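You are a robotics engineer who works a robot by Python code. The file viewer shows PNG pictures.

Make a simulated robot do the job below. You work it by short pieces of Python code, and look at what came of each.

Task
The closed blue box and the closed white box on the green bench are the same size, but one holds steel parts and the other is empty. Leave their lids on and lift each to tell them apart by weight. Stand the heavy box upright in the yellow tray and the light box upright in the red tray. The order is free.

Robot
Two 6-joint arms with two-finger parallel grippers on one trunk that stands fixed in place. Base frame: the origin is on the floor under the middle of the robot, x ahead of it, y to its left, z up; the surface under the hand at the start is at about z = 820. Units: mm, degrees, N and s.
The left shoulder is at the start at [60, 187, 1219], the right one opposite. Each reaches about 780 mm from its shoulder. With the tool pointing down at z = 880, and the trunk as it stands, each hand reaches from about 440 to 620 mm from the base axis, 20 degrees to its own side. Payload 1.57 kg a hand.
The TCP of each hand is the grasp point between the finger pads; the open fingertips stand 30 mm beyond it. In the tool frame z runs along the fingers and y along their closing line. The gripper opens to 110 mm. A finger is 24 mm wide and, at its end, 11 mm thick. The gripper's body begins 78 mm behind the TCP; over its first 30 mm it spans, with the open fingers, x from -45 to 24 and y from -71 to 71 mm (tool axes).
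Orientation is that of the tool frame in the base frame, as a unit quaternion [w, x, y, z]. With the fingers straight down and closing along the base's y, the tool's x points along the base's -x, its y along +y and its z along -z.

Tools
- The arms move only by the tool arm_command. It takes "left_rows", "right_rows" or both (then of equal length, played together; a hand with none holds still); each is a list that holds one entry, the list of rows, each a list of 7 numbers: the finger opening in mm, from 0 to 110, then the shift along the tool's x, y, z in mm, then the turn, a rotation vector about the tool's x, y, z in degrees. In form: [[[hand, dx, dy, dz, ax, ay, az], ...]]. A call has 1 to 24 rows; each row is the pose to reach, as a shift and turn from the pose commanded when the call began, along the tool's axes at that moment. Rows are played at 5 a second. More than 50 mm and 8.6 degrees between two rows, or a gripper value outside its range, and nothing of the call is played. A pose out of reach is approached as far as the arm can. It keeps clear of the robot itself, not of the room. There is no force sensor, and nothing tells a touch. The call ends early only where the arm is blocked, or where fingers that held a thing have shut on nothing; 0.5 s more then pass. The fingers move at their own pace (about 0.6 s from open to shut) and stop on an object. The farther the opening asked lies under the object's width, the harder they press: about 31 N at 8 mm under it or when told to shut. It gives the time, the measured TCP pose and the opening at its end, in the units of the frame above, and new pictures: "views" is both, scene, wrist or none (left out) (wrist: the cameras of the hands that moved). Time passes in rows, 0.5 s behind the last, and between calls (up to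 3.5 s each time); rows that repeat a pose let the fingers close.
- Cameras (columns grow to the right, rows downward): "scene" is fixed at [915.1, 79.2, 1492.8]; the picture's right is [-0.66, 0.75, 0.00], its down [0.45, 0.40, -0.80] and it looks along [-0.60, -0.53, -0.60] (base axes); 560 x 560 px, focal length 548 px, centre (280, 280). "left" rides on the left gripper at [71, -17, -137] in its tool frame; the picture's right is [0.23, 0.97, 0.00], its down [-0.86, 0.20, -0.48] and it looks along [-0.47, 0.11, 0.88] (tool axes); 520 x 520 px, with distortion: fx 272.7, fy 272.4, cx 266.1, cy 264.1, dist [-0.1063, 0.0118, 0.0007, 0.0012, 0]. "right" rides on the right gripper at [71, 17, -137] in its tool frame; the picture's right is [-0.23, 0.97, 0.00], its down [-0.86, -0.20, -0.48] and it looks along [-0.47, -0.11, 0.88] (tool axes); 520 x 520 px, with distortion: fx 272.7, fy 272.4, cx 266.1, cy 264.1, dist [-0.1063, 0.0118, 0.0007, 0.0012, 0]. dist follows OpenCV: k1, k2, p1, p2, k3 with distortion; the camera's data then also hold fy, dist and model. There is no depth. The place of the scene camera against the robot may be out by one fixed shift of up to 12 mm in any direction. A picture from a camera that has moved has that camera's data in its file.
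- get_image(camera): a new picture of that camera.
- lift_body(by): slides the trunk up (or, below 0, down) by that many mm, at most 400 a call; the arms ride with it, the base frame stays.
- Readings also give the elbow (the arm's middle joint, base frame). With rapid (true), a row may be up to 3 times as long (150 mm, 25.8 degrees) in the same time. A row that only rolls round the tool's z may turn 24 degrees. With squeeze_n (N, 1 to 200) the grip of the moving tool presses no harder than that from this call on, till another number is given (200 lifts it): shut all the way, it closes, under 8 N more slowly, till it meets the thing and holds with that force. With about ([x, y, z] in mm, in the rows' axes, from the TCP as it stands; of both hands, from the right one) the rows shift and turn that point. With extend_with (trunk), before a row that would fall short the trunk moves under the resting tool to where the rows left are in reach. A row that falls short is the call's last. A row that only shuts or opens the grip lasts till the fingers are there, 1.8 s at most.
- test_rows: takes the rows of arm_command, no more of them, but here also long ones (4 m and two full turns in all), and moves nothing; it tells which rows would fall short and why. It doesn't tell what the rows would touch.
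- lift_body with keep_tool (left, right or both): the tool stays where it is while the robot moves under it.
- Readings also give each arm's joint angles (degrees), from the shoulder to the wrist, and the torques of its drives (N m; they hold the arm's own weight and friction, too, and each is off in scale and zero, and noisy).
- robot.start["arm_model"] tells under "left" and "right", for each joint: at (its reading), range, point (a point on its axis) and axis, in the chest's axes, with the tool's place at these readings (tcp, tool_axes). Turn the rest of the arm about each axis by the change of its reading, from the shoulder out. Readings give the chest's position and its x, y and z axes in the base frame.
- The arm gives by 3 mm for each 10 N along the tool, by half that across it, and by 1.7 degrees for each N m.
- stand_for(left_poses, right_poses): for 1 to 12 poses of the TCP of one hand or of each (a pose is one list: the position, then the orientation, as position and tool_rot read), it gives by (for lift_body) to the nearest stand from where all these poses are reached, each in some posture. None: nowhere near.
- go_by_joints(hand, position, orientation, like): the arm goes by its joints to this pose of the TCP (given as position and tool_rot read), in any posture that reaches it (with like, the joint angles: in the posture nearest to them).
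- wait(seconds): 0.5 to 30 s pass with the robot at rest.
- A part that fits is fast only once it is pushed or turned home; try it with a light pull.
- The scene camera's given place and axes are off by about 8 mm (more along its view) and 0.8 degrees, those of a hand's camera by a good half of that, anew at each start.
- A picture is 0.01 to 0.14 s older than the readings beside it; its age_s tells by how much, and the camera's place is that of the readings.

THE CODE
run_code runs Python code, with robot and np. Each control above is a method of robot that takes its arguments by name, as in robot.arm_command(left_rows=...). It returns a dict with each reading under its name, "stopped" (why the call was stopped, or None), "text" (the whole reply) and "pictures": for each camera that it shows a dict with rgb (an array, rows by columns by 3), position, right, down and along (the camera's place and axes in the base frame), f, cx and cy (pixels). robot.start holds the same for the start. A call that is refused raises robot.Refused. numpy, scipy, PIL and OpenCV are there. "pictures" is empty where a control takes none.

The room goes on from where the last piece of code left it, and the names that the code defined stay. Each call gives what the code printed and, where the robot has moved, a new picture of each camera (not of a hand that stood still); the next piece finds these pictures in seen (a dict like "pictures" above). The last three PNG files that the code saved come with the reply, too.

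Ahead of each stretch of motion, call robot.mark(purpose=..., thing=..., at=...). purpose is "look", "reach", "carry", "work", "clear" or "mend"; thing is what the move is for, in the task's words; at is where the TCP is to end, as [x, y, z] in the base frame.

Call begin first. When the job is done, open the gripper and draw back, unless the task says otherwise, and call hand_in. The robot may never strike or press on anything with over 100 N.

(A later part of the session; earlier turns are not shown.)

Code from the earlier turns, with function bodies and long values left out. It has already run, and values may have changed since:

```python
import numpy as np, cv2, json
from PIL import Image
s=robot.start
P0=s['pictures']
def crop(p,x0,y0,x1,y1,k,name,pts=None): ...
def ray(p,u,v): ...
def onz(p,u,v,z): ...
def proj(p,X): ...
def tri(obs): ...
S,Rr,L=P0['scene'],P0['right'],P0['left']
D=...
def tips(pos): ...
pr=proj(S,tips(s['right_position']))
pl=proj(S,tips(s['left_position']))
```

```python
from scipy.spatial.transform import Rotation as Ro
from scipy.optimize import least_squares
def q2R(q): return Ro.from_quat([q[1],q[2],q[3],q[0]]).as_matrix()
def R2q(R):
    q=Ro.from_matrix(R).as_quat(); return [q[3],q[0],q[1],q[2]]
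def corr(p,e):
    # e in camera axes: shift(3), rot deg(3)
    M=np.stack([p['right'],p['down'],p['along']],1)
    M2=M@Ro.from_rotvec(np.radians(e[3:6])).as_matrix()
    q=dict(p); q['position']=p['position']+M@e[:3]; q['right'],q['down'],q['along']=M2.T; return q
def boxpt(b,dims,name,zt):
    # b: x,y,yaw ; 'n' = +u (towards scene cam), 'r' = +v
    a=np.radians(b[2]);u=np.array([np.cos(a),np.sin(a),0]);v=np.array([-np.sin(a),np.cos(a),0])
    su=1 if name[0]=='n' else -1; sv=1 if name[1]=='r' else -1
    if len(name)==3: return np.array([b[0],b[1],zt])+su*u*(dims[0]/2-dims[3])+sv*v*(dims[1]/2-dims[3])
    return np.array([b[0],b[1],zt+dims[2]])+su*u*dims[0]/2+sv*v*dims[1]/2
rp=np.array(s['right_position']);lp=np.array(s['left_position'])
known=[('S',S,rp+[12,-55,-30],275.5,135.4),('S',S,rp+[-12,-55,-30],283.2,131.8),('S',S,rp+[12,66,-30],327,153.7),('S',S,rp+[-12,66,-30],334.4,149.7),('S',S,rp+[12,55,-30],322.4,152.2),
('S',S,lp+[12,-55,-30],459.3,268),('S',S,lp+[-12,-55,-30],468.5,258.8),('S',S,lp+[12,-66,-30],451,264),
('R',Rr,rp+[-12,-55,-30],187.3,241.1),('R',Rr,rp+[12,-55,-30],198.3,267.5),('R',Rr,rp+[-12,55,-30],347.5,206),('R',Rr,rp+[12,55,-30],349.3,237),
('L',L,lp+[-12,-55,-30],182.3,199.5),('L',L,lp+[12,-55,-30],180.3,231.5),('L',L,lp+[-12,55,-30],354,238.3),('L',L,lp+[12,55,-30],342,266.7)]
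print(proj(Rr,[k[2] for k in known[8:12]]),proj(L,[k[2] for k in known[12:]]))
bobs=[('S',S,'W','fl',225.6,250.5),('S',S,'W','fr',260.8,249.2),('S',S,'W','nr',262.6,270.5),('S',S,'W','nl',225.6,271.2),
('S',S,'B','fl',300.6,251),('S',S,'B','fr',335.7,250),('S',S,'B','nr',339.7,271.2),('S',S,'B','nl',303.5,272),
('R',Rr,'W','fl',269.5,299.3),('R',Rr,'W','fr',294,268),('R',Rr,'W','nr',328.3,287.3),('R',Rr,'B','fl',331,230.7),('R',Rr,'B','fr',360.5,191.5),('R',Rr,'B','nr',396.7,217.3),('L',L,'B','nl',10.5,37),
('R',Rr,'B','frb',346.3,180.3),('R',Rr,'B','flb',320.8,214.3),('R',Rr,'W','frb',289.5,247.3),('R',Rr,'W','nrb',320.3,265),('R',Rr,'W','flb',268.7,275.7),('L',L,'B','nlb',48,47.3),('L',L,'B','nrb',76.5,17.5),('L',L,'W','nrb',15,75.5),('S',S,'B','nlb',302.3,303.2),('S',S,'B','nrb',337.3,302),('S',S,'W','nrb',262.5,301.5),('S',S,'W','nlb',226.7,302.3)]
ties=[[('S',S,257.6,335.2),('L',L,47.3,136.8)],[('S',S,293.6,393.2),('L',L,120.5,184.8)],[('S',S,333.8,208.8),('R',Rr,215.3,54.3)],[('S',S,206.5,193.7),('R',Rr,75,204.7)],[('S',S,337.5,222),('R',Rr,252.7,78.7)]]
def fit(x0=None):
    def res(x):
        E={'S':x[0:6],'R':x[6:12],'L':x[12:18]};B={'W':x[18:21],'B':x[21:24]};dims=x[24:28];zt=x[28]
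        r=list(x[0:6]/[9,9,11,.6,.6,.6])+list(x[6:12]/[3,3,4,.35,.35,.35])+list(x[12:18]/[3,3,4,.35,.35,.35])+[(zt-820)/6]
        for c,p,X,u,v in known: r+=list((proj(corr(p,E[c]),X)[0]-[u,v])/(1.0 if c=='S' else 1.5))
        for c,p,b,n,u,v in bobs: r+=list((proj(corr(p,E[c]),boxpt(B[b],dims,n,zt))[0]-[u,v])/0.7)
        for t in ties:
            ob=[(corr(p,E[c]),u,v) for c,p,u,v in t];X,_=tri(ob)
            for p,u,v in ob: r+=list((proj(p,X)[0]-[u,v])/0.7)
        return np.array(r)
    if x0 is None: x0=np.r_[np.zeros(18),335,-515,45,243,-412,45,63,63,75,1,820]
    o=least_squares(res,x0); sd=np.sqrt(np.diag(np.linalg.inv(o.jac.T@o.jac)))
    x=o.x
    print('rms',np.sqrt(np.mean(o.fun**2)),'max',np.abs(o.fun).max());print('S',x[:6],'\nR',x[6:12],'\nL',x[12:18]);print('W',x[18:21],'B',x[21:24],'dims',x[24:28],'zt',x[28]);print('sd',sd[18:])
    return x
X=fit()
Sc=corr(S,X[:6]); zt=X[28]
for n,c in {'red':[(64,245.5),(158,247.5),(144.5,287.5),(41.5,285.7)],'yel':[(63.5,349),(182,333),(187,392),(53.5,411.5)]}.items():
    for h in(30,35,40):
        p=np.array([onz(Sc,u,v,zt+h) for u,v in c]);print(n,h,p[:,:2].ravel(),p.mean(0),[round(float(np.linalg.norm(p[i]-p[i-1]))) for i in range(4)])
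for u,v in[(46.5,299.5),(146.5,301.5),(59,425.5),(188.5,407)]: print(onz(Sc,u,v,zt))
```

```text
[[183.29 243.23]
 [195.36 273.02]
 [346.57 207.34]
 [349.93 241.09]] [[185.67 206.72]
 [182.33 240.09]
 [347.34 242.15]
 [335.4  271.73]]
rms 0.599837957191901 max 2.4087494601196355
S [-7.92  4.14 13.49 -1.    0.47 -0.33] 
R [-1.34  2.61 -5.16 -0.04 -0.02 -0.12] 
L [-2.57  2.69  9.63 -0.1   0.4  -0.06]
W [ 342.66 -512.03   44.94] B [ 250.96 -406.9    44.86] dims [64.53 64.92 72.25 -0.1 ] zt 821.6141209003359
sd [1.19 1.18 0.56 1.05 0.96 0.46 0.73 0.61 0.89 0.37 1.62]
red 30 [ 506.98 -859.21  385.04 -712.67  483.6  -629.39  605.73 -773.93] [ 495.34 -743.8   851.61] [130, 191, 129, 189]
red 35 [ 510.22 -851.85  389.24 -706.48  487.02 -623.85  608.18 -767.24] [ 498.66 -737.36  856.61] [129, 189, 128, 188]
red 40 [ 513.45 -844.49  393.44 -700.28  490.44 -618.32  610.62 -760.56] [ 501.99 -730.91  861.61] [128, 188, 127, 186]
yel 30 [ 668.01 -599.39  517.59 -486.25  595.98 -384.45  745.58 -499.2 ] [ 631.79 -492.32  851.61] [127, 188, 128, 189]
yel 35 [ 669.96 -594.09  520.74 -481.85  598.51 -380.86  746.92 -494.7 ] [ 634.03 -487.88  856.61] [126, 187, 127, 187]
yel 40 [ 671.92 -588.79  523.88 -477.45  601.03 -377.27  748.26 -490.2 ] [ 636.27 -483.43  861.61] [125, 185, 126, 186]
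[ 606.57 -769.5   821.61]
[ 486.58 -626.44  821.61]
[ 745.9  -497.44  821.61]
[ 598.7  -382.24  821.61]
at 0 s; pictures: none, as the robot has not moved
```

```python
AM=s['arm_model']['right']
def fk(q,chest=None,full=False):
    T=np.eye(4);pts=[];axs=[];Ts=[]
    for i in range(7):
        a=np.array(AM['axis'][i]);p=np.array(AM['point'][i])
        pts.append(T[:3,:3]@p+T[:3,3]);axs.append(T[:3,:3]@a)
        R=Ro.from_rotvec(a*np.radians(q[i]-AM['at'][i])).as_matrix();M=np.eye(4);M[:3,:3]=R;M[:3,3]=p-R@p;T=T@M;Ts.append(T)
    c=np.array(s['chest position']) if chest is None else np.array(chest); C=np.array(s['chest axes']).T
    P=c+C@(T[:3,:3]@np.array(AM['tcp'])+T[:3,3]);R=C@T[:3,:3]@np.array(AM['tool_axes']).T
    if full: return P,R,c+np.array(pts)@C.T,np.array(axs)@C.T
    return P,R
idx=[0,1,3,4,5,6];rg=np.array(AM['range'])
def ik(P,R,q0,dz=0):
    ch=np.array(s['chest position'])+[0,0,dz]
    def f(x):
        q=np.zeros(7);q[idx]=x;p,r=fk(q,ch);return np.r_[p-P,200*Ro.from_matrix(r@R.T).as_rotvec()]
    o=least_squares(f,np.clip(np.array(q0)[idx],rg[idx,0]+.01,rg[idx,1]-.01),bounds=(rg[idx,0],rg[idx,1]));q=np.zeros(7);q[idx]=o.x;return q,np.linalg.norm(o.fun)
Rdown=np.diag([-1.,1,-1])
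def ori(yaw,tilt): return Ro.from_euler('z',yaw,degrees=True).as_matrix()@Ro.from_euler('y',-tilt,degrees=True).as_matrix()@Rdown
print(ori(45,45))
print('edge',[onz(Sc,u,v,zt) for u,v in[(341,117),(494,558),(121,120),(1,418)]])
print('pen cup',onz(Sc,120,222,zt),'oil',onz(Sc,162,176,zt),'scale',[onz(Sc,u,v,zt+20) for u,v in[(249,205),(342,203),(354,243),(250,246)]])
for t in(40,45):
  for dz in(0,-80,-130):
    print('tilt',t,'dz',dz);q=s['right_joint angles']
    for n,P,y in[('Bpre',[200,-458,960],45),('B',[253,-405,862],45),('Bup',[253,-405,960],45),('m1',[330,-420,970],22),('mid',[430,-480,970],0),('redup',[487,-728,930],-50),('red',[487,-728,865],-50),('W',[345,-514,862],-45),('Wup',[345,-514,940],-45),('yelup',[632,-490,930],-37),('yel',[632,-490,865],-37)]:
        q,e=ik(np.array(P),ori(y,t),q,dz);print('  ',n,q,round(e,1))
r=robot.stand_for(right_poses=[P+R2q(ori(y,45)) for P,y in[([253,-405,862],45),([253,-405,960],45),([487,-728,865],-50),([487,-728,930],-50),([345,-514,862],-45),([632,-490,865],-37)]]);print(r['text'])
r=robot.get_image(camera='right');print(r['text'])
```

```text
[[-0.5  -0.71  0.5 ]
 [-0.5   0.71  0.5 ]
 [-0.71  0.   -0.71]]
edge [array([-492.34, -893.93,  821.61]), array([507.99,  60.04, 821.61]), array([   -8.24, -1385.71,   821.61]), array([ 794.98, -573.06,  821.61])]
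pen cup [ 352.42 -893.23  821.61] oil [ 146.26 -998.06  821.61] scale [array([ 127.48, -705.43,  841.61]), array([ -23.77, -551.45,  841.61]), array([  94.09, -434.96,  841.61]), array([ 246.87, -588.61,  841.61])]
tilt 40 dz 0
   Bpre [  85.63   53.27    0.    102.64   35.09   58.1  -158.58] 0.0
   B [  75.93   67.93    0.    105.71   53.12   43.55 -172.  ] 0.2
   Bup [  75.94   49.22    0.    115.14   46.43   49.56 -162.3 ] 0.0
   m1 [  66.8    45.68    0.    121.36   76.15   41.44 -160.19] 0.0
   mid [  53.89   49.54    0.    108.99   97.93   31.61 -145.67] 0.0
   redup [  49.96   84.08    0.     38.05  164.    -15.92 -164.63] 18.7
   red [  50.06   96.79    0.     25.63  164.    -14.81 -164.65] 22.4
   W [  54.77   65.25    0.    118.22  164.     41.56 -172.  ] 22.4
   Wup [  54.16   49.02    0.    127.34  164.     35.2  -172.  ] 15.3
   yelup [  25.03   74.88    0.     57.28  137.48  -11.4  -128.8 ] 0.0
   yel [  25.03   87.16    0.     45.97  134.01  -10.71 -125.26] 0.0
tilt 40 dz -80
   Bpre [  85.63   40.52    0.    104.63   32.     67.07 -151.9 ] 0.0
   B [  75.94   52.6     0.    113.98   47.85   48.05 -164.46] 0.0
   Bup [  75.94   34.98    0.    117.18   40.32   58.46 -151.95] 0.0
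   m1 [  66.79   30.75    0.    122.8    62.9    46.21 -141.91] 0.0
   mid [  53.89   36.39    0.    110.36   78.77   31.95 -123.2 ] 0.0
   redup [52.22 76.25  0.   34.36  2.87 29.44 -4.18] 0.0
   red [52.22 88.3   0.   23.38  2.97 28.37 -4.3 ] 0.0
   W [ 51.11  49.35   0.   129.38  -6.25 -38.74   0.21] 0.0
   Wup [ 51.11  32.51   0.   132.87  -9.1  -25.5    3.56] 0.0
   yelup [ 25.01  63.23   0.    62.74 -28.09  16.5   36.37] 0.0
   yel [ 25.02  72.45   0.    58.93 -40.04  12.    48.68] 0.0
tilt 40 dz -130
   Bpre [  85.63   33.66    0.    103.33   30.5    74.06 -147.4 ] 0.0
   B [  75.94   43.34    0.    116.57   43.89   52.7  -158.25] 0.0
   Bup [  75.94   27.16    0.    115.84   37.27   65.6  -145.46] 0.0
   m1 [  66.79   22.62    0.    121.02   55.41   51.31 -130.58] 0.0
   mid [  53.89   29.33    0.    108.66   66.01   34.62 -107.96] 0.0
   redup [52.22 71.04  0.   33.99  2.46 35.01 -3.7 ] 0.0
   red [52.22 78.34  0.   33.34  2.97 28.38 -4.3 ] 0.0
   W [ 51.11  38.48   0.   132.23  -7.65 -30.77   1.91] 0.0
   Wup [ 51.11  22.46   0.   132.29 -15.17 -15.08  10.01] 0.0
   yelup [ 25.01  57.51   0.    62.57 -21.04  21.88  28.91] 0.0
   yel [ 25.02  65.18   0.    62.28 -30.67  15.21  39.04] 0.0
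tilt 45 dz 0
   Bpre [  87.37   56.79    0.     98.59   35.69   63.61 -159.89] 0.0
   B [  78.16   71.1     0.    101.55   51.33   49.32 -171.87] 0.0
   Bup [  78.16   52.54    0.    111.98   46.53   54.67 -164.09] 0.0
   m1 [  69.63   48.49    0.    120.54   77.71   46.34 -164.74] 0.0
   mid [  55.94   51.27    0.    110.75  105.14   37.35 -155.07] 0.0
   redup [52.29 84.9   0.   37.92  7.53 12.3  -8.96] 0.0
   red [ 52.27 102.94   0.    14.23   5.23  17.18  -6.56] 5.7
   W [ 51.48  69.     0.   121.71  -5.56 -55.    -1.43] 2.4
   Wup [ 51.47  52.6    0.   131.65  -6.01 -49.22  -0.63] 0.0
   yelup [ 24.63  73.93   0.    63.66  77.78  -8.94 -68.8 ] 0.0
   yel [ 24.63  86.1    0.    52.71  70.42  -9.27 -61.35] 0.0
tilt 45 dz -80
   Bpre [  87.37   44.02    0.    101.49   33.39   71.75 -153.85] 0.0
   B [  78.16   55.89    0.    110.62   47.59   53.31 -165.9 ] 0.0
   Bup [  78.16   38.34    0.    114.91   41.75   62.78 -154.92] 0.0
   m1 [  69.62   33.29    0.    122.92   66.77   50.28 -148.37] 0.0
   mid [  55.94   37.49    0.    113.04   89.71   35.85 -135.9 ] 0.0
   redup [52.29 71.58  0.   47.9   5.95 15.62 -7.33] 0.0
   red [52.29 81.91  0.   40.93  7.54 12.29 -8.96] 0.0
   W [ 51.47  52.15   0.   131.84  -6.04 -48.96  -0.6 ] 0.0
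   Wup [ 51.47  34.43   0.   136.44  -7.77 -35.94   1.74] 0.0
   yelup [  24.63   61.81    0.     69.69  115.38   -9.67 -106.87] 0.0
   yel [ 24.63  71.45   0.    65.32  82.93  -8.8  -74.01] 0.0
tilt 45 dz -130
   Bpre [  87.37   37.07    0.    100.75   32.27   78.22 -149.53] 0.0
   B [  78.16   46.7     0.    113.76   44.58   57.52 -160.6 ] 0.0
   Bup [  78.16   30.42    0.    114.16   39.25   69.38 -148.76] 0.0
   m1 [  69.62   24.83    0.    121.72   60.11   54.61 -137.47] 0.0
   mid [  55.94   29.93    0.    111.89   77.9    36.79 -121.27] 0.0
   redup [52.29 65.68  0.   48.68  4.53 20.72 -5.83] 0.0
   red [52.29 73.67  0.   46.96  6.41 14.48 -7.81] 0.0
   W [ 51.47  40.8    0.   135.41  -6.92 -41.22   0.64] 0.0
   Wup [ 51.47  23.51   0.   136.5  -10.74 -25.21   5.17] 0.0
   yelup [  24.64   55.58    0.     70.22  138.17  -13.15 -130.1 ] 0.0
   yel [ 24.63  63.88   0.    69.06 107.24  -9.14 -98.62] 0.0
by: None
taken
at 0 s; pictures: scene
```

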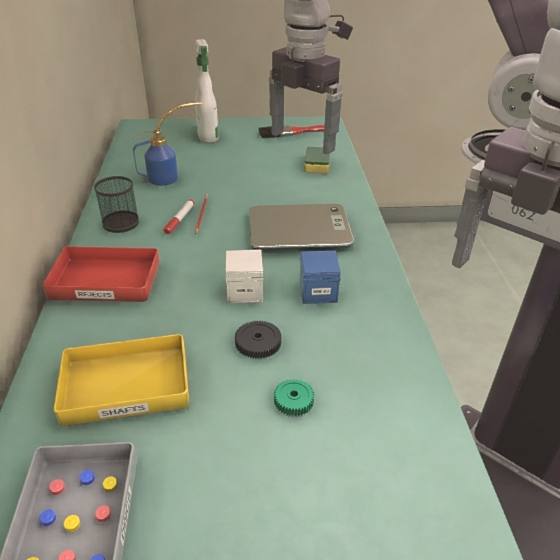

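```python
for t in(35,40,45,50):
    print('tilt',t)
    for n,P,y in[('Bpre',[200,-458,960],45),('B',[253,-405,862],45),('Bup',[253,-405,960],45),('B-135',[249,-409,862],-135),('B-45',[253,-409,862],-45),('red',[487,-728,865],-50),('rednear',[478,-718,865],-50),('redup',[478,-718,930],-50),('W',[345,-514,862],-45),('W45',[345,-510,862],45),('yel',[632,-490,865],-37)]:
        r=robot.stand_for(right_poses=[P+R2q(ori(y,t))]);print('  ',n,r['text'].replace('\n',' | '))
```

```text
tilt 35
   Bpre by: 0.0
   B by: 0.0
   Bup by: 0.0
   B-135 by: 0.0
   B-45 by: -600.0
   red by: None
   rednear by: None
   redup by: None
   W by: 0.0
   W45 by: -100.0
   yel by: -100.0
tilt 40
   Bpre by: 0.0
   B by: 0.0
   Bup by: 0.0
   B-135 by: 0.0
   B-45 by: None
   red by: None
   rednear by: None
   redup by: None
   W by: 0.0
   W45 by: -100.0
   yel by: -100.0
tilt 45
   Bpre by: 0.0
   B by: 0.0
   Bup by: 0.0
   B-135 by: 0.0
   B-45 by: None
   red by: None
   rednear by: -200.0
   redup by: -100.0
   W by: -100.0
   W45 by: -200.0
   yel by: -200.0
tilt 50
   Bpre by: 0.0
   B by: 0.0
   Bup by: 0.0
   B-135 by: 0.0
   B-45 by: -700.0
   red by: -200.0
   rednear by: -200.0
   redup by: -100.0
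   W by: -200.0
   W45 by: -200.0
   yel by: -200.0
at 0 s; pictures: scene
```

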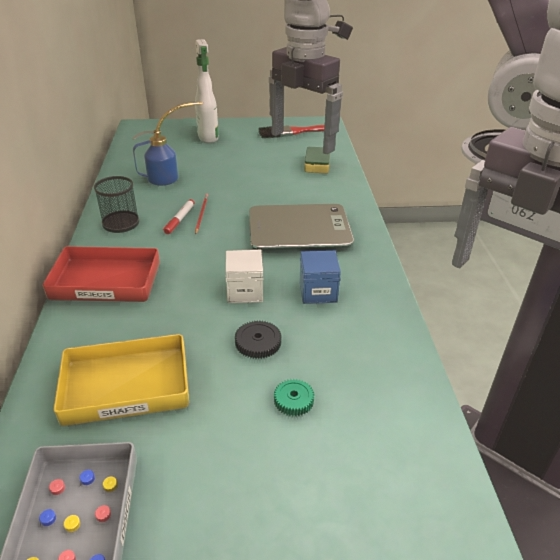

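```python
cmd={'P':np.array(s['right_position'],float),'R':q2R(s['right_tool_rot'])}
def torows(poses):
    return [[float(g)]+[float(v) for v in cmd['R'].T@(np.array(P)-cmd['P'])]+[float(v) for v in np.degrees(Ro.from_matrix(cmd['R'].T@R).as_rotvec())] for P,R,g in poses]
for t in(40,45):
  for dz in(-150,-200):
    print('=== tilt',t,'dz',dz)
    a=[([200,-458,960],45),([253,-405,862],45),([253,-405,960],45),([330,-420,970],22),([430,-480,970],0)]
    red=[([484,-724,930],-50),([484,-724,865],-50),([450,-690,950],-50)]
    yel=[([625,-485,930],-37),([625,-485,865],-37),([590,-460,950],-37)]
    w=[([320,-490,950],-45),([345,-514,862],-45),([345,-514,940],-45)]
    for nm,seq in(('B->red',a+red+w+yel),('B->yel',a+yel+w+red)):
        r=robot.test_rows(right_rows=[torows([(np.array(P)-[0,0,dz],ori(y,t),100) for P,y in seq])]);print(nm,r['text'])
        q=s['right_joint angles']
        if dz==-200:
          for P,y in seq:
            q,e=ik(np.array(P),ori(y,t),q,dz);print('    ',P,y,q,round(e,1))
```

```text
=== tilt 40 dz -150
B->red right hand would fall short: row 10, 11, 12 (row 10: joint 4, 6 at its end (1 is at the shoulder); short by 59.0 mm and 0.0 degrees; another posture of the arm reaches the last pose; with extend_with the robot looks for a place from which the rows are in reach)
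B->yel right hand would fall short: row 9, 10, 11, 12, 13, 14 (row 9: joint 4 at its end (1 is at the shoulder); short by 68.0 mm and 1.0 degrees; another posture of the arm reaches the last pose; with extend_with the robot looks for a place from which the rows are in reach)
=== tilt 40 dz -200
B->red every row is in reach
     [200, -458, 960] 45 [  85.63   26.03    0.     98.19   29.33   85.13 -140.94] 0.0
     [253, -405, 862] 45 [  75.94   31.41    0.    116.84   38.88   61.47 -149.07] 0.0
     [253, -405, 960] 45 [  75.94   18.37    0.    110.65   34.48   76.95 -136.82] 0.0
     [330, -420, 970] 22 [  66.79   13.63    0.    115.17   47.53   60.61 -116.58] 0.0
     [430, -480, 970] 0 [ 53.88  21.58   0.   102.98  51.3   41.69 -89.36] 0.0
     [484, -724, 930] -50 [52.21 65.71  0.   29.33  1.99 45.   -3.08] 0.0
     [484, -724, 865] -50 [52.21 68.06  0.   39.15  2.6  32.83 -3.85] 0.0
     [450, -690, 950] -50 [52.93 46.98  0.   62.47  3.67 30.63 -5.38] 0.0
     [320, -490, 950] -45 [ 52.15   3.46   0.   134.67  65.49   5.02 -70.87] 0.0
     [345, -514, 862] -45 [  51.53   23.97    0.    132.36  164.     16.63 -169.64] 1.4
     [345, -514, 940] -45 [ 51.11  10.74   0.   127.78  67.28   4.24 -71.89] 0.0
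     [625, -485, 930] -37 [  24.81   49.46    0.     62.29  164.    -29.83 -156.62] 0.2
     [625, -485, 865] -37 [  24.84   55.      0.     66.6   157.24  -20.53 -149.16] 0.0
     [590, -460, 950] -37 [  23.81   38.4     0.     78.72  159.66  -25.02 -151.23] 0.0
B->yel every row is in reach
     [200, -458, 960] 45 [  85.63   26.03    0.     98.19   29.33   85.13 -140.94] 0.0
     [253, -405, 862] 45 [  75.94   31.41    0.    116.84   38.88   61.47 -149.07] 0.0
     [253, -405, 960] 45 [  75.94   18.37    0.    110.65   34.48   76.95 -136.82] 0.0
     [330, -420, 970] 22 [  66.79   13.63    0.    115.17   47.53   60.61 -116.58] 0.0
     [430, -480, 970] 0 [ 53.88  21.58   0.   102.98  51.3   41.69 -89.36] 0.0
     [625, -485, 930] -37 [ 24.83  49.47   0.    62.26 -15.83  29.86  23.22] 0.0
     [625, -485, 865] -37 [ 24.83  54.99   0.    66.63 -22.81  20.51  30.91] 0.0
     [590, -460, 950] -37 [ 23.79  38.39   0.    78.75 -20.38  25.    28.82] 0.0
     [320, -490, 950] -45 [ 52.15   3.46   0.   134.67  65.49   5.02 -70.87] 0.0
     [345, -514, 862] -45 [  51.53   23.97    0.    132.36  164.     16.63 -169.64] 1.4
     [345, -514, 940] -45 [ 51.11  10.74   0.   127.78  67.28   4.24 -71.89] 0.0
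     [484, -724, 930] -50 [52.21 65.71  0.   29.33  1.99 45.   -3.08] 0.0
     [484, -724, 865] -50 [52.21 68.06  0.   39.15  2.6  32.83 -3.85] 0.0
     [450, -690, 950] -50 [52.93 46.98  0.   62.47  3.67 30.63 -5.38] 0.0
=== tilt 45 dz -150
B->red right hand would fall short: row 10, 11, 12, 13, 14 (row 10: joint 4, 6 at its end (1 is at the shoulder); short by 93.0 mm and 0.0 degrees; another posture of the arm reaches the last pose; with extend_with the robot looks for a place from which the rows are in reach)
B->yel right hand would fall short: row 6, 7, 8, 9, 10, 11, 12, 13 (row 6: the arm can't take that pose from this posture; short by 56.0 mm and 11.0 degrees; another posture of the arm reaches the last pose; with extend_with the robot looks for a place from which the rows are in reach)
=== tilt 45 dz -200
B->red right hand would fall short: row 10, 12, 13, 14 (row 10: joint 4, 6 at its end (1 is at the shoulder); short by 31.0 mm and 0.0 degrees; another posture of the arm reaches the last pose; with extend_with the robot looks for a place from which the rows are in reach)
     [200, -458, 960] 45 [  87.37   29.2     0.     96.39   31.52   88.61 -143.03] 0.0
     [253, -405, 862] 45 [  78.16   34.74    0.    114.83   40.57   65.55 -152.22] 0.0
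     [253, -405, 960] 45 [  78.16   21.31    0.    109.78   36.96   80.01 -140.14] 0.0
     [330, -420, 970] 22 [  69.62   15.22    0.    116.66   52.64   62.78 -123.18] 0.0
     [430, -480, 970] 0 [  55.93   21.39    0.    106.98   62.23   41.44 -101.17] 0.0
     [484, -724, 930] -50 [52.28 58.48  0.   47.48  3.28 29.11 -4.46] 0.0
     [484, -724, 865] -50 [52.28 63.57  0.   52.    4.78 19.52 -6.09] 0.0
     [450, -690, 950] -50 [53.03 44.13  0.   71.33  6.31 19.69 -8.07] 0.0
     [320, -490, 950] -45 [ 52.64   3.07   0.   139.61 -36.04  -9.15  30.3 ] 0.0
     [345, -514, 862] -45 [ 51.47  25.2    0.   136.64 -10.06 -27.01   4.42] 0.0
     [345, -514, 940] -45 [ 51.48  10.4    0.   132.74 -29.89  -9.17  25.01] 0.0
     [625, -485, 930] -37 [ 24.43  46.86   0.    70.8  -26.75  20.04  34.33] 0.0
     [625, -485, 865] -37 [ 24.43  53.27   0.    73.9  -46.45  12.29  54.77] 0.0
     [590, -460, 950] -37 [ 23.31  36.52   0.    85.71 -35.89  16.62  44.53] 0.0
B->yel right hand would fall short: row 9, 10, 11, 12, 13, 14 (row 9: joint 4 at its end (1 is at the shoulder); short by 58.0 mm and 1.0 degrees; another posture of the arm reaches the last pose; with extend_with the robot looks for a place from which the rows are in reach)
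     [200, -458, 960] 45 [  87.37   29.2     0.     96.39   31.52   88.61 -143.03] 0.0
     [253, -405, 862] 45 [  78.16   34.74    0.    114.83   40.57   65.55 -152.22] 0.0
     [253, -405, 960] 45 [  78.16   21.31    0.    109.78   36.96   80.01 -140.14] 0.0
     [330, -420, 970] 22 [  69.62   15.22    0.    116.66   52.64   62.78 -123.18] 0.0
     [430, -480, 970] 0 [  55.93   21.39    0.    106.98   62.23   41.44 -101.17] 0.0
     [625, -485, 930] -37 [ 24.43  46.86   0.    70.8  -26.75  20.04  34.33] 0.0
     [625, -485, 865] -37 [ 24.43  53.27   0.    73.9  -46.45  12.29  54.77] 0.0
     [590, -460, 950] -37 [ 23.31  36.52   0.    85.71 -35.89  16.62  44.53] 0.0
     [320, -490, 950] -45 [ 52.64   3.07   0.   139.61 -36.04  -9.15  30.3 ] 0.0
     [345, -514, 862] -45 [ 51.47  25.2    0.   136.64 -10.06 -27.01   4.42] 0.0
     [345, -514, 940] -45 [ 51.48  10.4    0.   132.74 -29.89  -9.17  25.01] 0.0
     [484, -724, 930] -50 [52.28 58.48  0.   47.48  3.28 29.11 -4.46] 0.0
     [484, -724, 865] -50 [52.28 63.57  0.   52.    4.78 19.52 -6.09] 0.0
     [450, -690, 950] -50 [53.03 44.13  0.   71.33  6.31 19.69 -8.07] 0.0
at 0 s; pictures: scene
```

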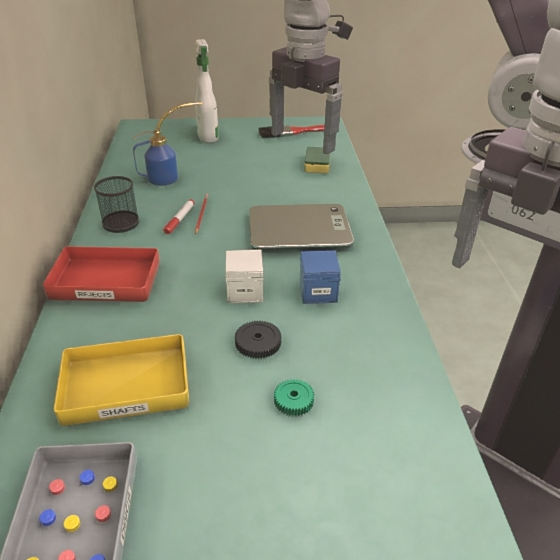

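```python
pts=[[60,-187,1219],[60,-187,1119],[60,-187,1070],[60,-187,1020],[0,0,1020],[0,0,820],[0,0,400]]
print(proj(Sc,np.array(pts,float)))
e0=np.array([508,60.]);d=np.array([-.7237,-.690])
edge=[list(e0+d*k)+[1021] for k in range(300,800,25)]
g=dict(Sc);g['rgb']=(255*(S['rgb']/255.)**0.6).astype(np.uint8)
crop(g,420,40,560,300,5,'a.png',list(proj(Sc,np.array(pts,float)))+list(proj(Sc,np.array(edge))))
```

```text
[[530.36  83.04]
 [511.96 147.  ]
 [503.86 175.14]
 [496.15 201.96]
 [625.37 227.63]
 [581.34 321.58]
 [517.16 458.53]]
at 0 s; pictures: a.png
```

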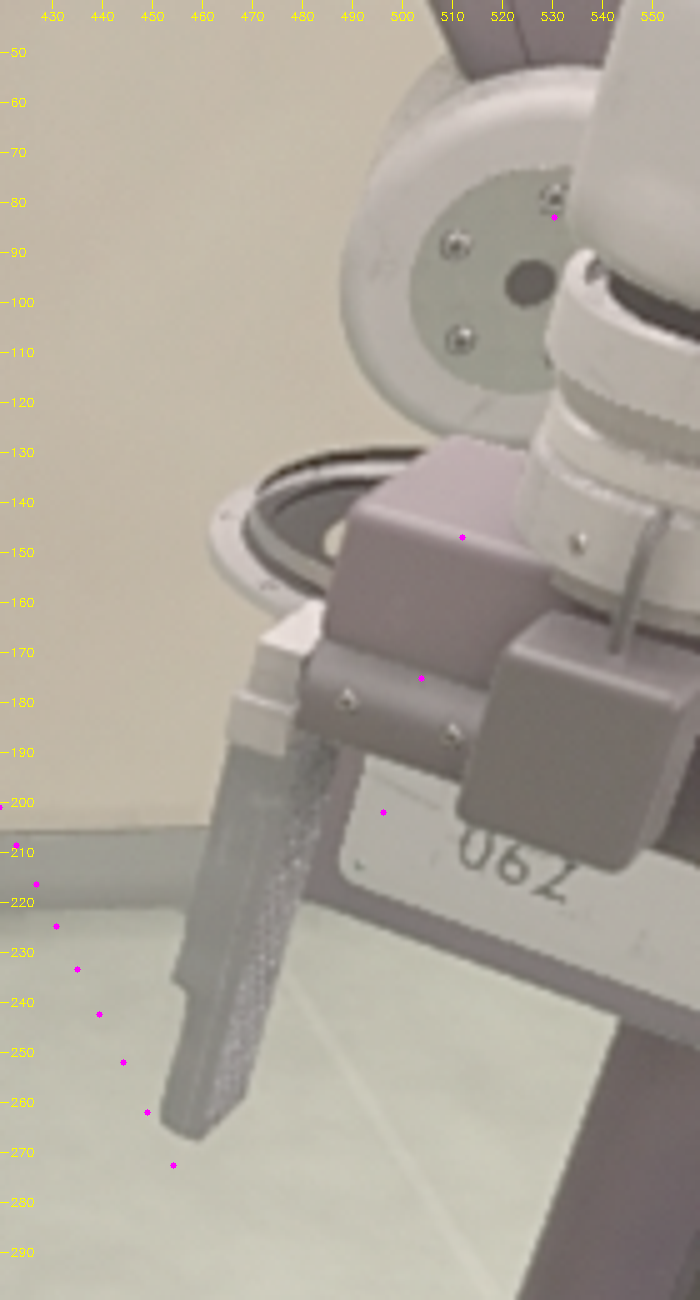

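```python
from scipy.interpolate import PchipInterpolator
LOG=[('start',s)]
st={'yaw':0.,'tilt':0.,'g':110.}
def show(r):
    print('stopped',r['stopped'])
    for k in('t','right_position','right_tool_rot','right_gripper_width','right_joint angles','right_joint torques','chest position'): print(' ',k,r.get(k))
    print('  err',np.array(r['right_position'])-cmd['P'],np.degrees(Ro.from_matrix(q2R(r['right_tool_rot'])@cmd['R'].T).as_rotvec()))
def plan(wps,vmax=40,wmax=7.5,start=None):
    # wps: [x,y,z,yaw,tilt,g]; smooth path, eased at both ends
    W=np.array([list(cmd['P'])+[st['yaw'],st['tilt'],st['g']] if start is None else start]+wps,float)
    d=[max(np.linalg.norm(b[:3]-a[:3])/vmax,np.linalg.norm(b[3:5]-a[3:5])/wmax,1e-3) for a,b in zip(W[:-1],W[1:])]
    u=np.r_[0,np.cumsum(d)];f=PchipInterpolator(u,W);U=np.linspace(0,u[-1],600);F=f(U);dF=np.diff(F,axis=0)
    c=np.r_[0,np.cumsum(np.maximum(np.linalg.norm(dF[:,:3],axis=1)/vmax,np.linalg.norm(dF[:,3:5],axis=1)/wmax)+1e-9)]
    for n in range(2,80):
        w=np.minimum(1,np.minimum((np.arange(n)+.8)/2.3,(n-np.arange(n)-.4)/2.8))
        if w.sum()>=c[-1]: break
    return f(np.interp(np.cumsum(w)/w.sum()*c[-1],c,U))
def poses(F): return [(w[:3],ori(w[3],w[4]),w[5]) for w in F]
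def play(F,name,**k):
    ps=poses(F);r=robot.arm_command(right_rows=[torows(ps)],**k)
    cmd['P'],cmd['R']=np.array(ps[-1][0]),ps[-1][1];st.update(yaw=F[-1][3],tilt=F[-1][4],g=F[-1][5]);LOG.append((name,r));show(r);return r
def dry(F,dz=0):
    print(len(F),'rows:',robot.test_rows(right_rows=[torows(poses(F))])['text'])
    q=LOG[-1][1]['right_joint angles']
    for w in F:
        q,e=ik(w[:3],ori(w[3],w[4]),q,dz);print('  ',w,q[idx],round(e,1))
TILT=40
GB=np.array([251.,-407,864]);zB=ori(45,TILT)[:,2];pre=GB-95*zB;print(pre)
F=plan([list(pre+[0,0,200])+[45,TILT,100]])
t=robot.test_rows(right_rows=[torows(poses(F))])['text'];print(len(F),t)
if 'every row' in t:
    robot.mark(purpose='reach',thing='blue box',at=[float(v) for v in GB])
    r=play(F,'over')
```

```text
[ 207.82 -450.18  936.77]
11 every row is in reach
stopped None
  t 3.3
  right_position [205.6, -448.0, 1136.6]
  right_tool_rot [0.316, -0.361, 0.868, 0.13]
  right_gripper_width 99.9
  right_joint angles [84.5, 26.4, 0.0, 103.5, 30.4, 79.5, -143.1]
  right_joint torques [-0.2, -9.29, -0.86, -3.09, 0.56, 0.62, -0.11]
  chest position [0.6, -2.4, 1217.5]
  err [-2.22  2.18 -0.17] [-0.14 -0.06  0.11]
at 3 s; pictures: scene, right
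```

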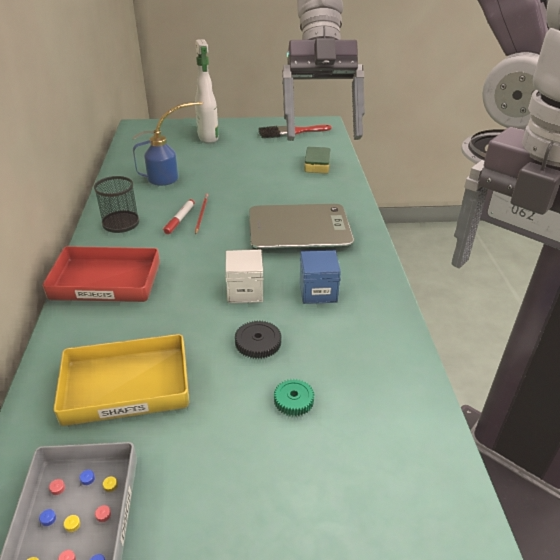

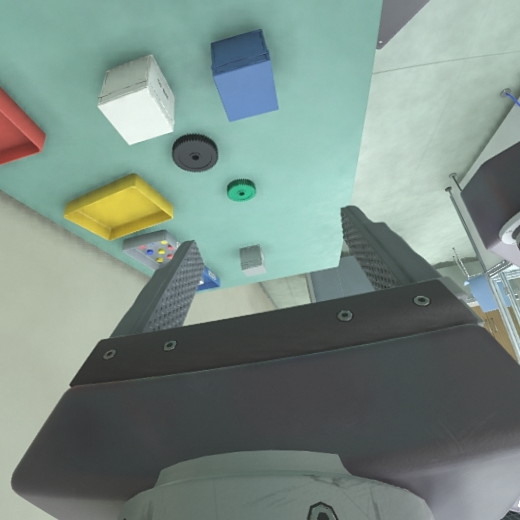

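```python
P1=dict(seen);R1=P1['right']
def tcp_from_cam(p):
    R0=q2R(s['right_tool_rot']);M0=np.stack([Rr['right'],Rr['down'],Rr['along']],1);Mt=R0.T@M0;ct=R0.T@(Rr['position']-rp)
    R=np.stack([p['right'],p['down'],p['along']],1)@np.linalg.inv(Mt);return p['position']-R@ct,R
print(tcp_from_cam(R1)[0],cmd['P'])
names=['fl','fr','nr','nl','flb','frb','nrb','nlb']
def boxes(X): return np.array([boxpt(b,X[24:28],n,X[28]) for b in(X[18:21],X[21:24]) for n in names])
pp=proj(corr(R1,X[6:12]),boxes(X));print(pp)
crop(R1,85,20,290,155,7,'a.png',pp)
crop(R1,85,20,290,155,7,'b.png')
crop(R1,0,75,200,250,6,'c.png')
```

```text
[ 206.75 -449.54 1137.97] [ 207.82 -450.18 1136.77]
[[ 96.26 103.81]
 [145.9   85.88]
 [171.98 129.08]
 [128.11 142.7 ]
 [105.52  68.82]
 [150.75  51.95]
 [173.39  95.  ]
 [132.95 108.24]
 [211.59  73.67]
 [269.03  58.13]
 [277.22 107.13]
 [228.27 119.52]
 [209.31  41.  ]
 [260.51  26.69]
 [269.1   74.47]
 [224.54  86.21]]
at 3 s; pictures: a.png, b.png, c.png
```

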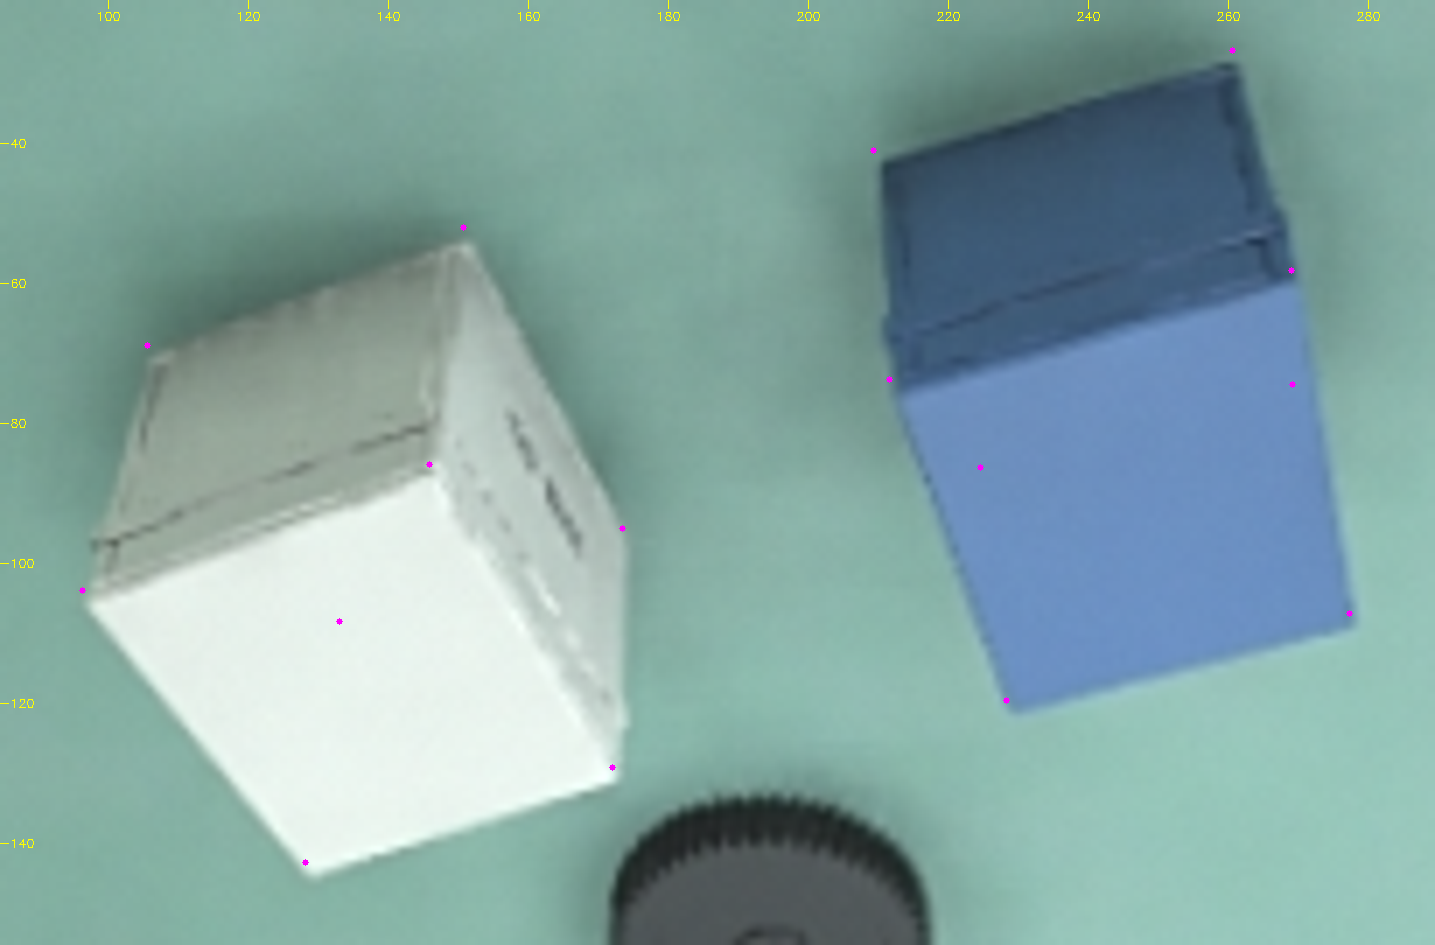

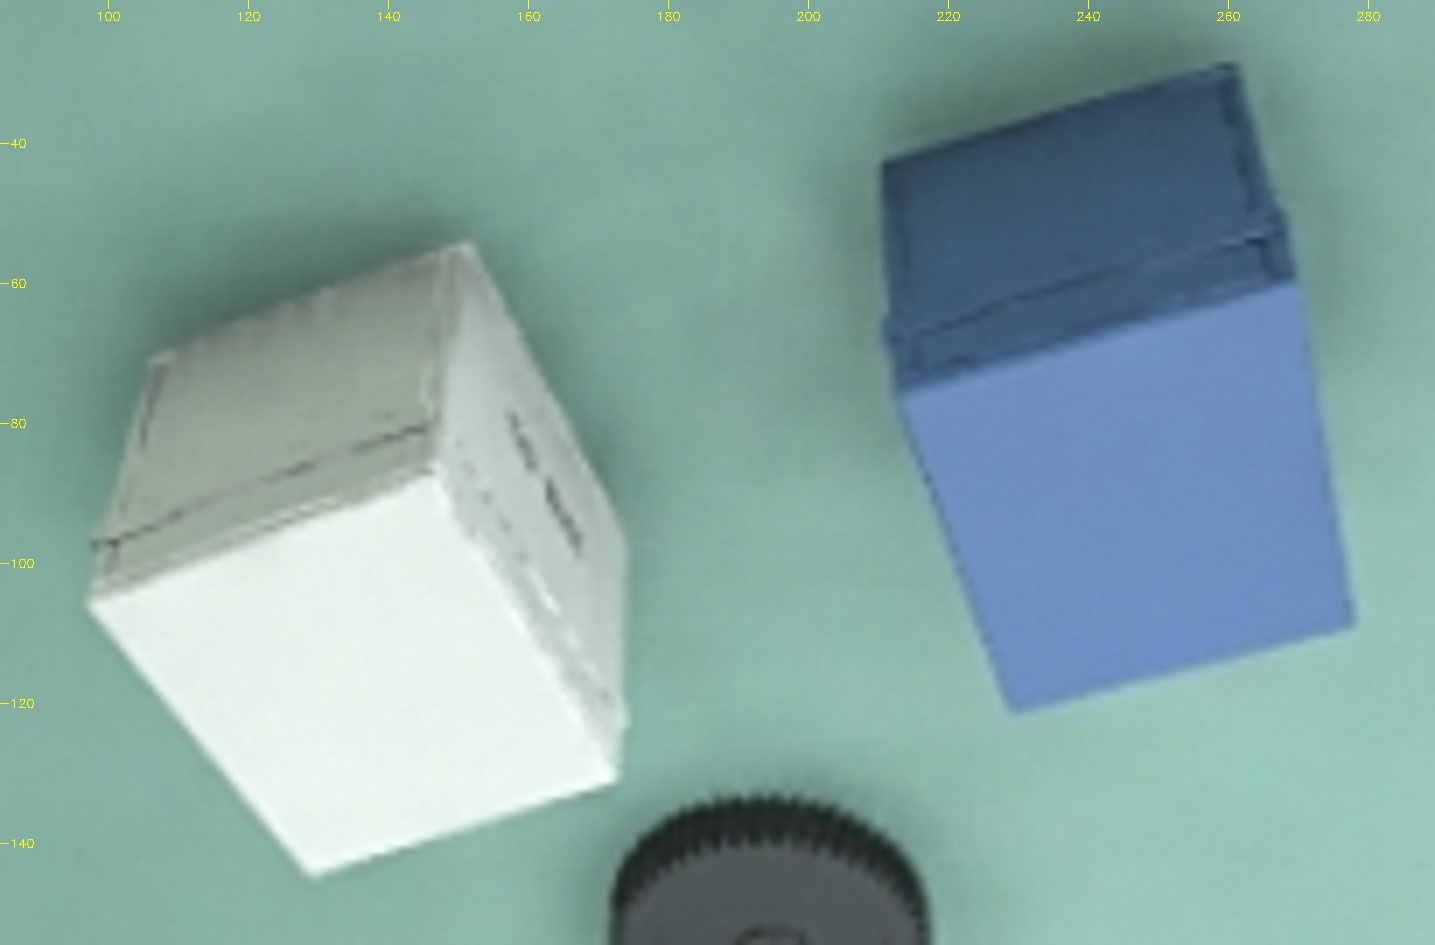

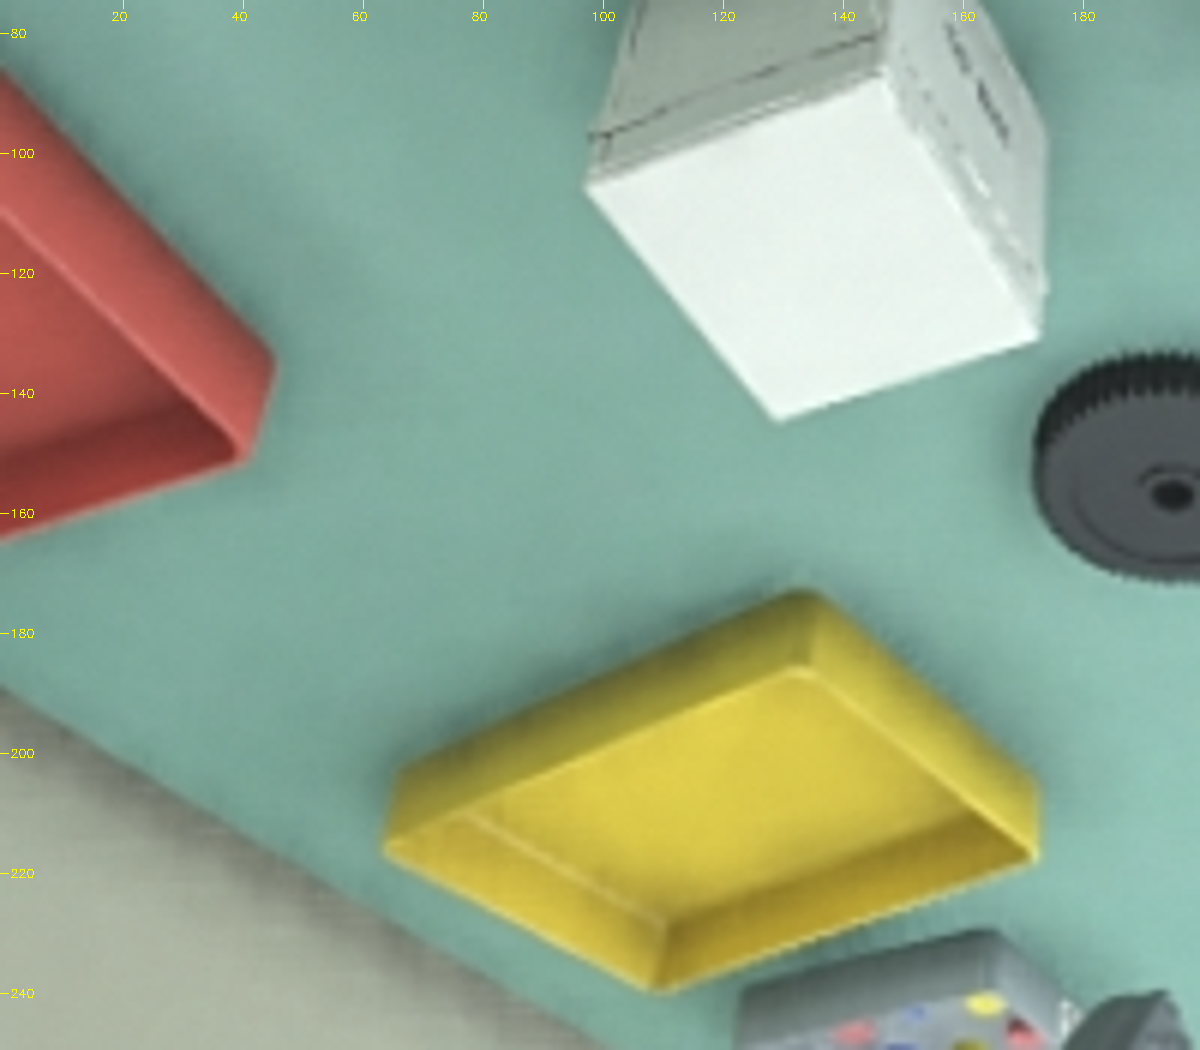

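```python
def px(x,y,x0,y0,k): return x0+x/k-.5,y0+y/k-.5
for b,n,x,y in[('W','fl',85,604),('W','fr',434,476),('W','nr',620,780),('W','nl',312,879),('W','flb',151,358),('W','frb',468,239),('W','nrb',628,540),('B','fl',897,393),('B','fr',1298,281),('B','nr',1357,626),('B','nl',1012,715),('B','flb',880,163),('B','frb',1238,60)]:
    bobs.append(('R',R1,b,n,*px(x,y,85,20,7)))
ties[0].append(('R',R1,195,157))
X=fit(X);zt=X[28];Sc=corr(S,X[:6]);R1c=corr(R1,X[6:12])
for a,b in[((63.5,349),(62,216.3)),((182,333),(133,184.5)),((187,392),(173.8,218)),((53.5,411.5),(109,241)),((144.5,287.5),(42,151.3))]: print(tri([(Sc,*a),(R1c,*b)]))
robot.mark(purpose='reach',thing='blue box',at=[float(v) for v in GB])
r=robot.lift_body(by=-200);cmd['P']=cmd['P']+[0,0,-200];LOG.append(('pre',r));show(r);print(r['text'])
```

```text
rms 0.5899349595492166 max 2.4111960799330836
S [-9.37  5.46 13.42 -0.91  0.6  -0.43] 
R [-1.81  2.71 -7.17 -0.    0.09 -0.04] 
L [-2.68  2.73  9.64 -0.09  0.44 -0.02]
W [ 342.67 -511.22   45.2 ] B [ 250.58 -405.81   44.93] dims [65.29 65.24 72.37 -0.02] zt 822.5033219603437
sd [0.89 1.01 0.36 0.64 0.68 0.34 0.49 0.45 0.73 0.26 1.48]
(array([ 669.45, -595.07,  856.02]), [1.2, 1.2])
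(array([ 519.71, -482.08,  855.63]), [0.1, 0.1])
(array([ 598.65, -379.97,  857.34]), [0.3, 0.3])
(array([ 747.1 , -493.79,  857.83]), [1.1, 1.1])
(array([ 486.68, -624.4 ,  856.87]), [1.3, 1.3])
stopped None
  t 6.4
  right_position [207.7, -449.4, 937.9]
  right_tool_rot [0.316, -0.361, 0.868, 0.13]
  right_gripper_width 99.9
  right_joint angles [84.5, 26.3, 0.0, 103.5, 30.4, 79.7, -143.1]
  right_joint torques [-0.05, -9.11, -0.76, -3.19, 0.55, 0.71, -0.05]
  chest position [-1.0, -1.9, 1017.9]
  err [-0.12  0.78  1.13] [-0.14 -0.06  0.11]
t: 6.4
left_position: [403.6, -42.5, 951.4]
left_tool_rot: [-0.001, 0.0, 1.0, 0.0]
left_gripper_width: 110.1
left_joint angles: [-33.7, 28.7, 0.0, 82.1, 0.0, 69.3, 33.7]
left_joint torques: [-0.67, -10.55, 0.06, -4.32, -0.03, -0.1, -0.04]
left_elbow: [198.6, 96.4, 1253.2]
right_position: [207.7, -449.4, 937.9]
right_tool_rot: [0.316, -0.361, 0.868, 0.13]
right_gripper_width: 99.9
right_joint angles: [84.5, 26.3, 0.0, 103.5, 30.4, 79.7, -143.1]
right_joint torques: [-0.05, -9.11, -0.76, -3.19, 0.55, 0.71, -0.05]
right_elbow: [76.6, -345.7, 1261.9]
trunk travel left (down, up): [-547.0, 443.0]
chest position: [-1.0, -1.9, 1017.9]
chest axes: [[1.0, 0.0, -0.0003], [0.0, 1.0, 0.0017], [0.0003, -0.0017, 1.0]]
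at 6 s; pictures: scene, right, left
```

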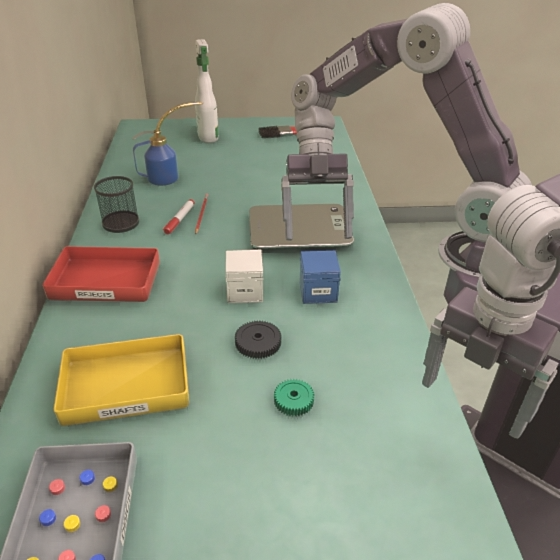

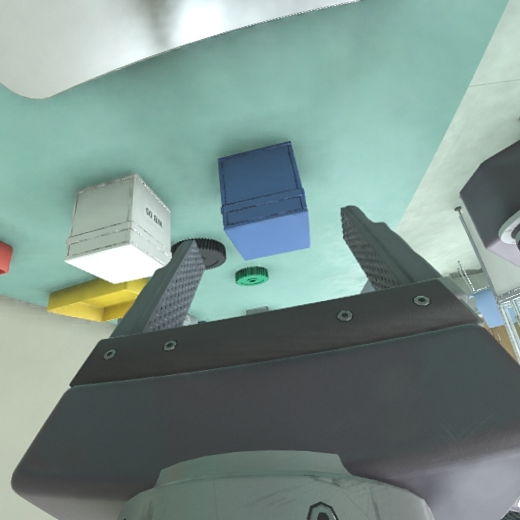

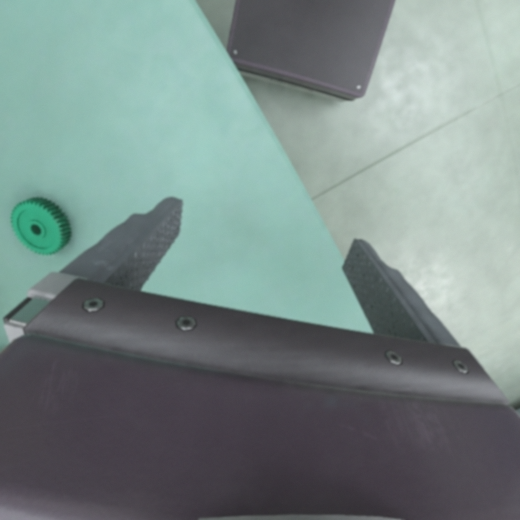

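```python
P2=dict(seen);R2=P2['right'];print(tcp_from_cam(R2)[0])
pp=proj(corr(R2,X[6:12]),boxes(X))
crop(R2,200,130,330,270,8,'a.png',pp)
crop(R2,55,160,185,295,8,'b.png',pp)
GB=np.array([251.5,-405.5,862])
Fg=plan([list(GB)+[45,TILT,90]],vmax=25);dry(Fg,-200)
```

```text
[ 206.9  -448.44  937.97]
7 rows: every row is in reach
   [ 210.96 -446.97  931.41   45.     40.     99.28] [  83.82   27.16  103.71   30.73   78.65 -143.05] 0.0
   [ 218.01 -439.75  919.33   45.     40.     97.67] [  82.6    27.5   106.44   31.74   75.56 -143.89] 0.0
   [ 227.03 -430.53  903.89   45.     40.     95.6 ] [  80.98   28.19  109.64   33.24   71.68 -145.07] 0.0
   [ 236.04 -421.31  888.46   45.     40.     93.54] [  79.28   29.15  112.54   35.     67.87 -146.41] 0.0
   [ 244.42 -412.75  874.13   45.     40.     91.62] [  77.64   30.28  114.96   36.89   64.42 -147.83] 0.0
   [ 249.57 -407.48  865.31   45.     40.     90.44] [  76.6    31.1   116.32   38.19   62.34 -148.8 ] 0.0
   [ 251.5 -405.5  862.    45.    40.    90. ] [  76.21   31.42  116.8    38.7    61.58 -149.18] 0.0
at 6 s; pictures: scene, a.png, b.png
```

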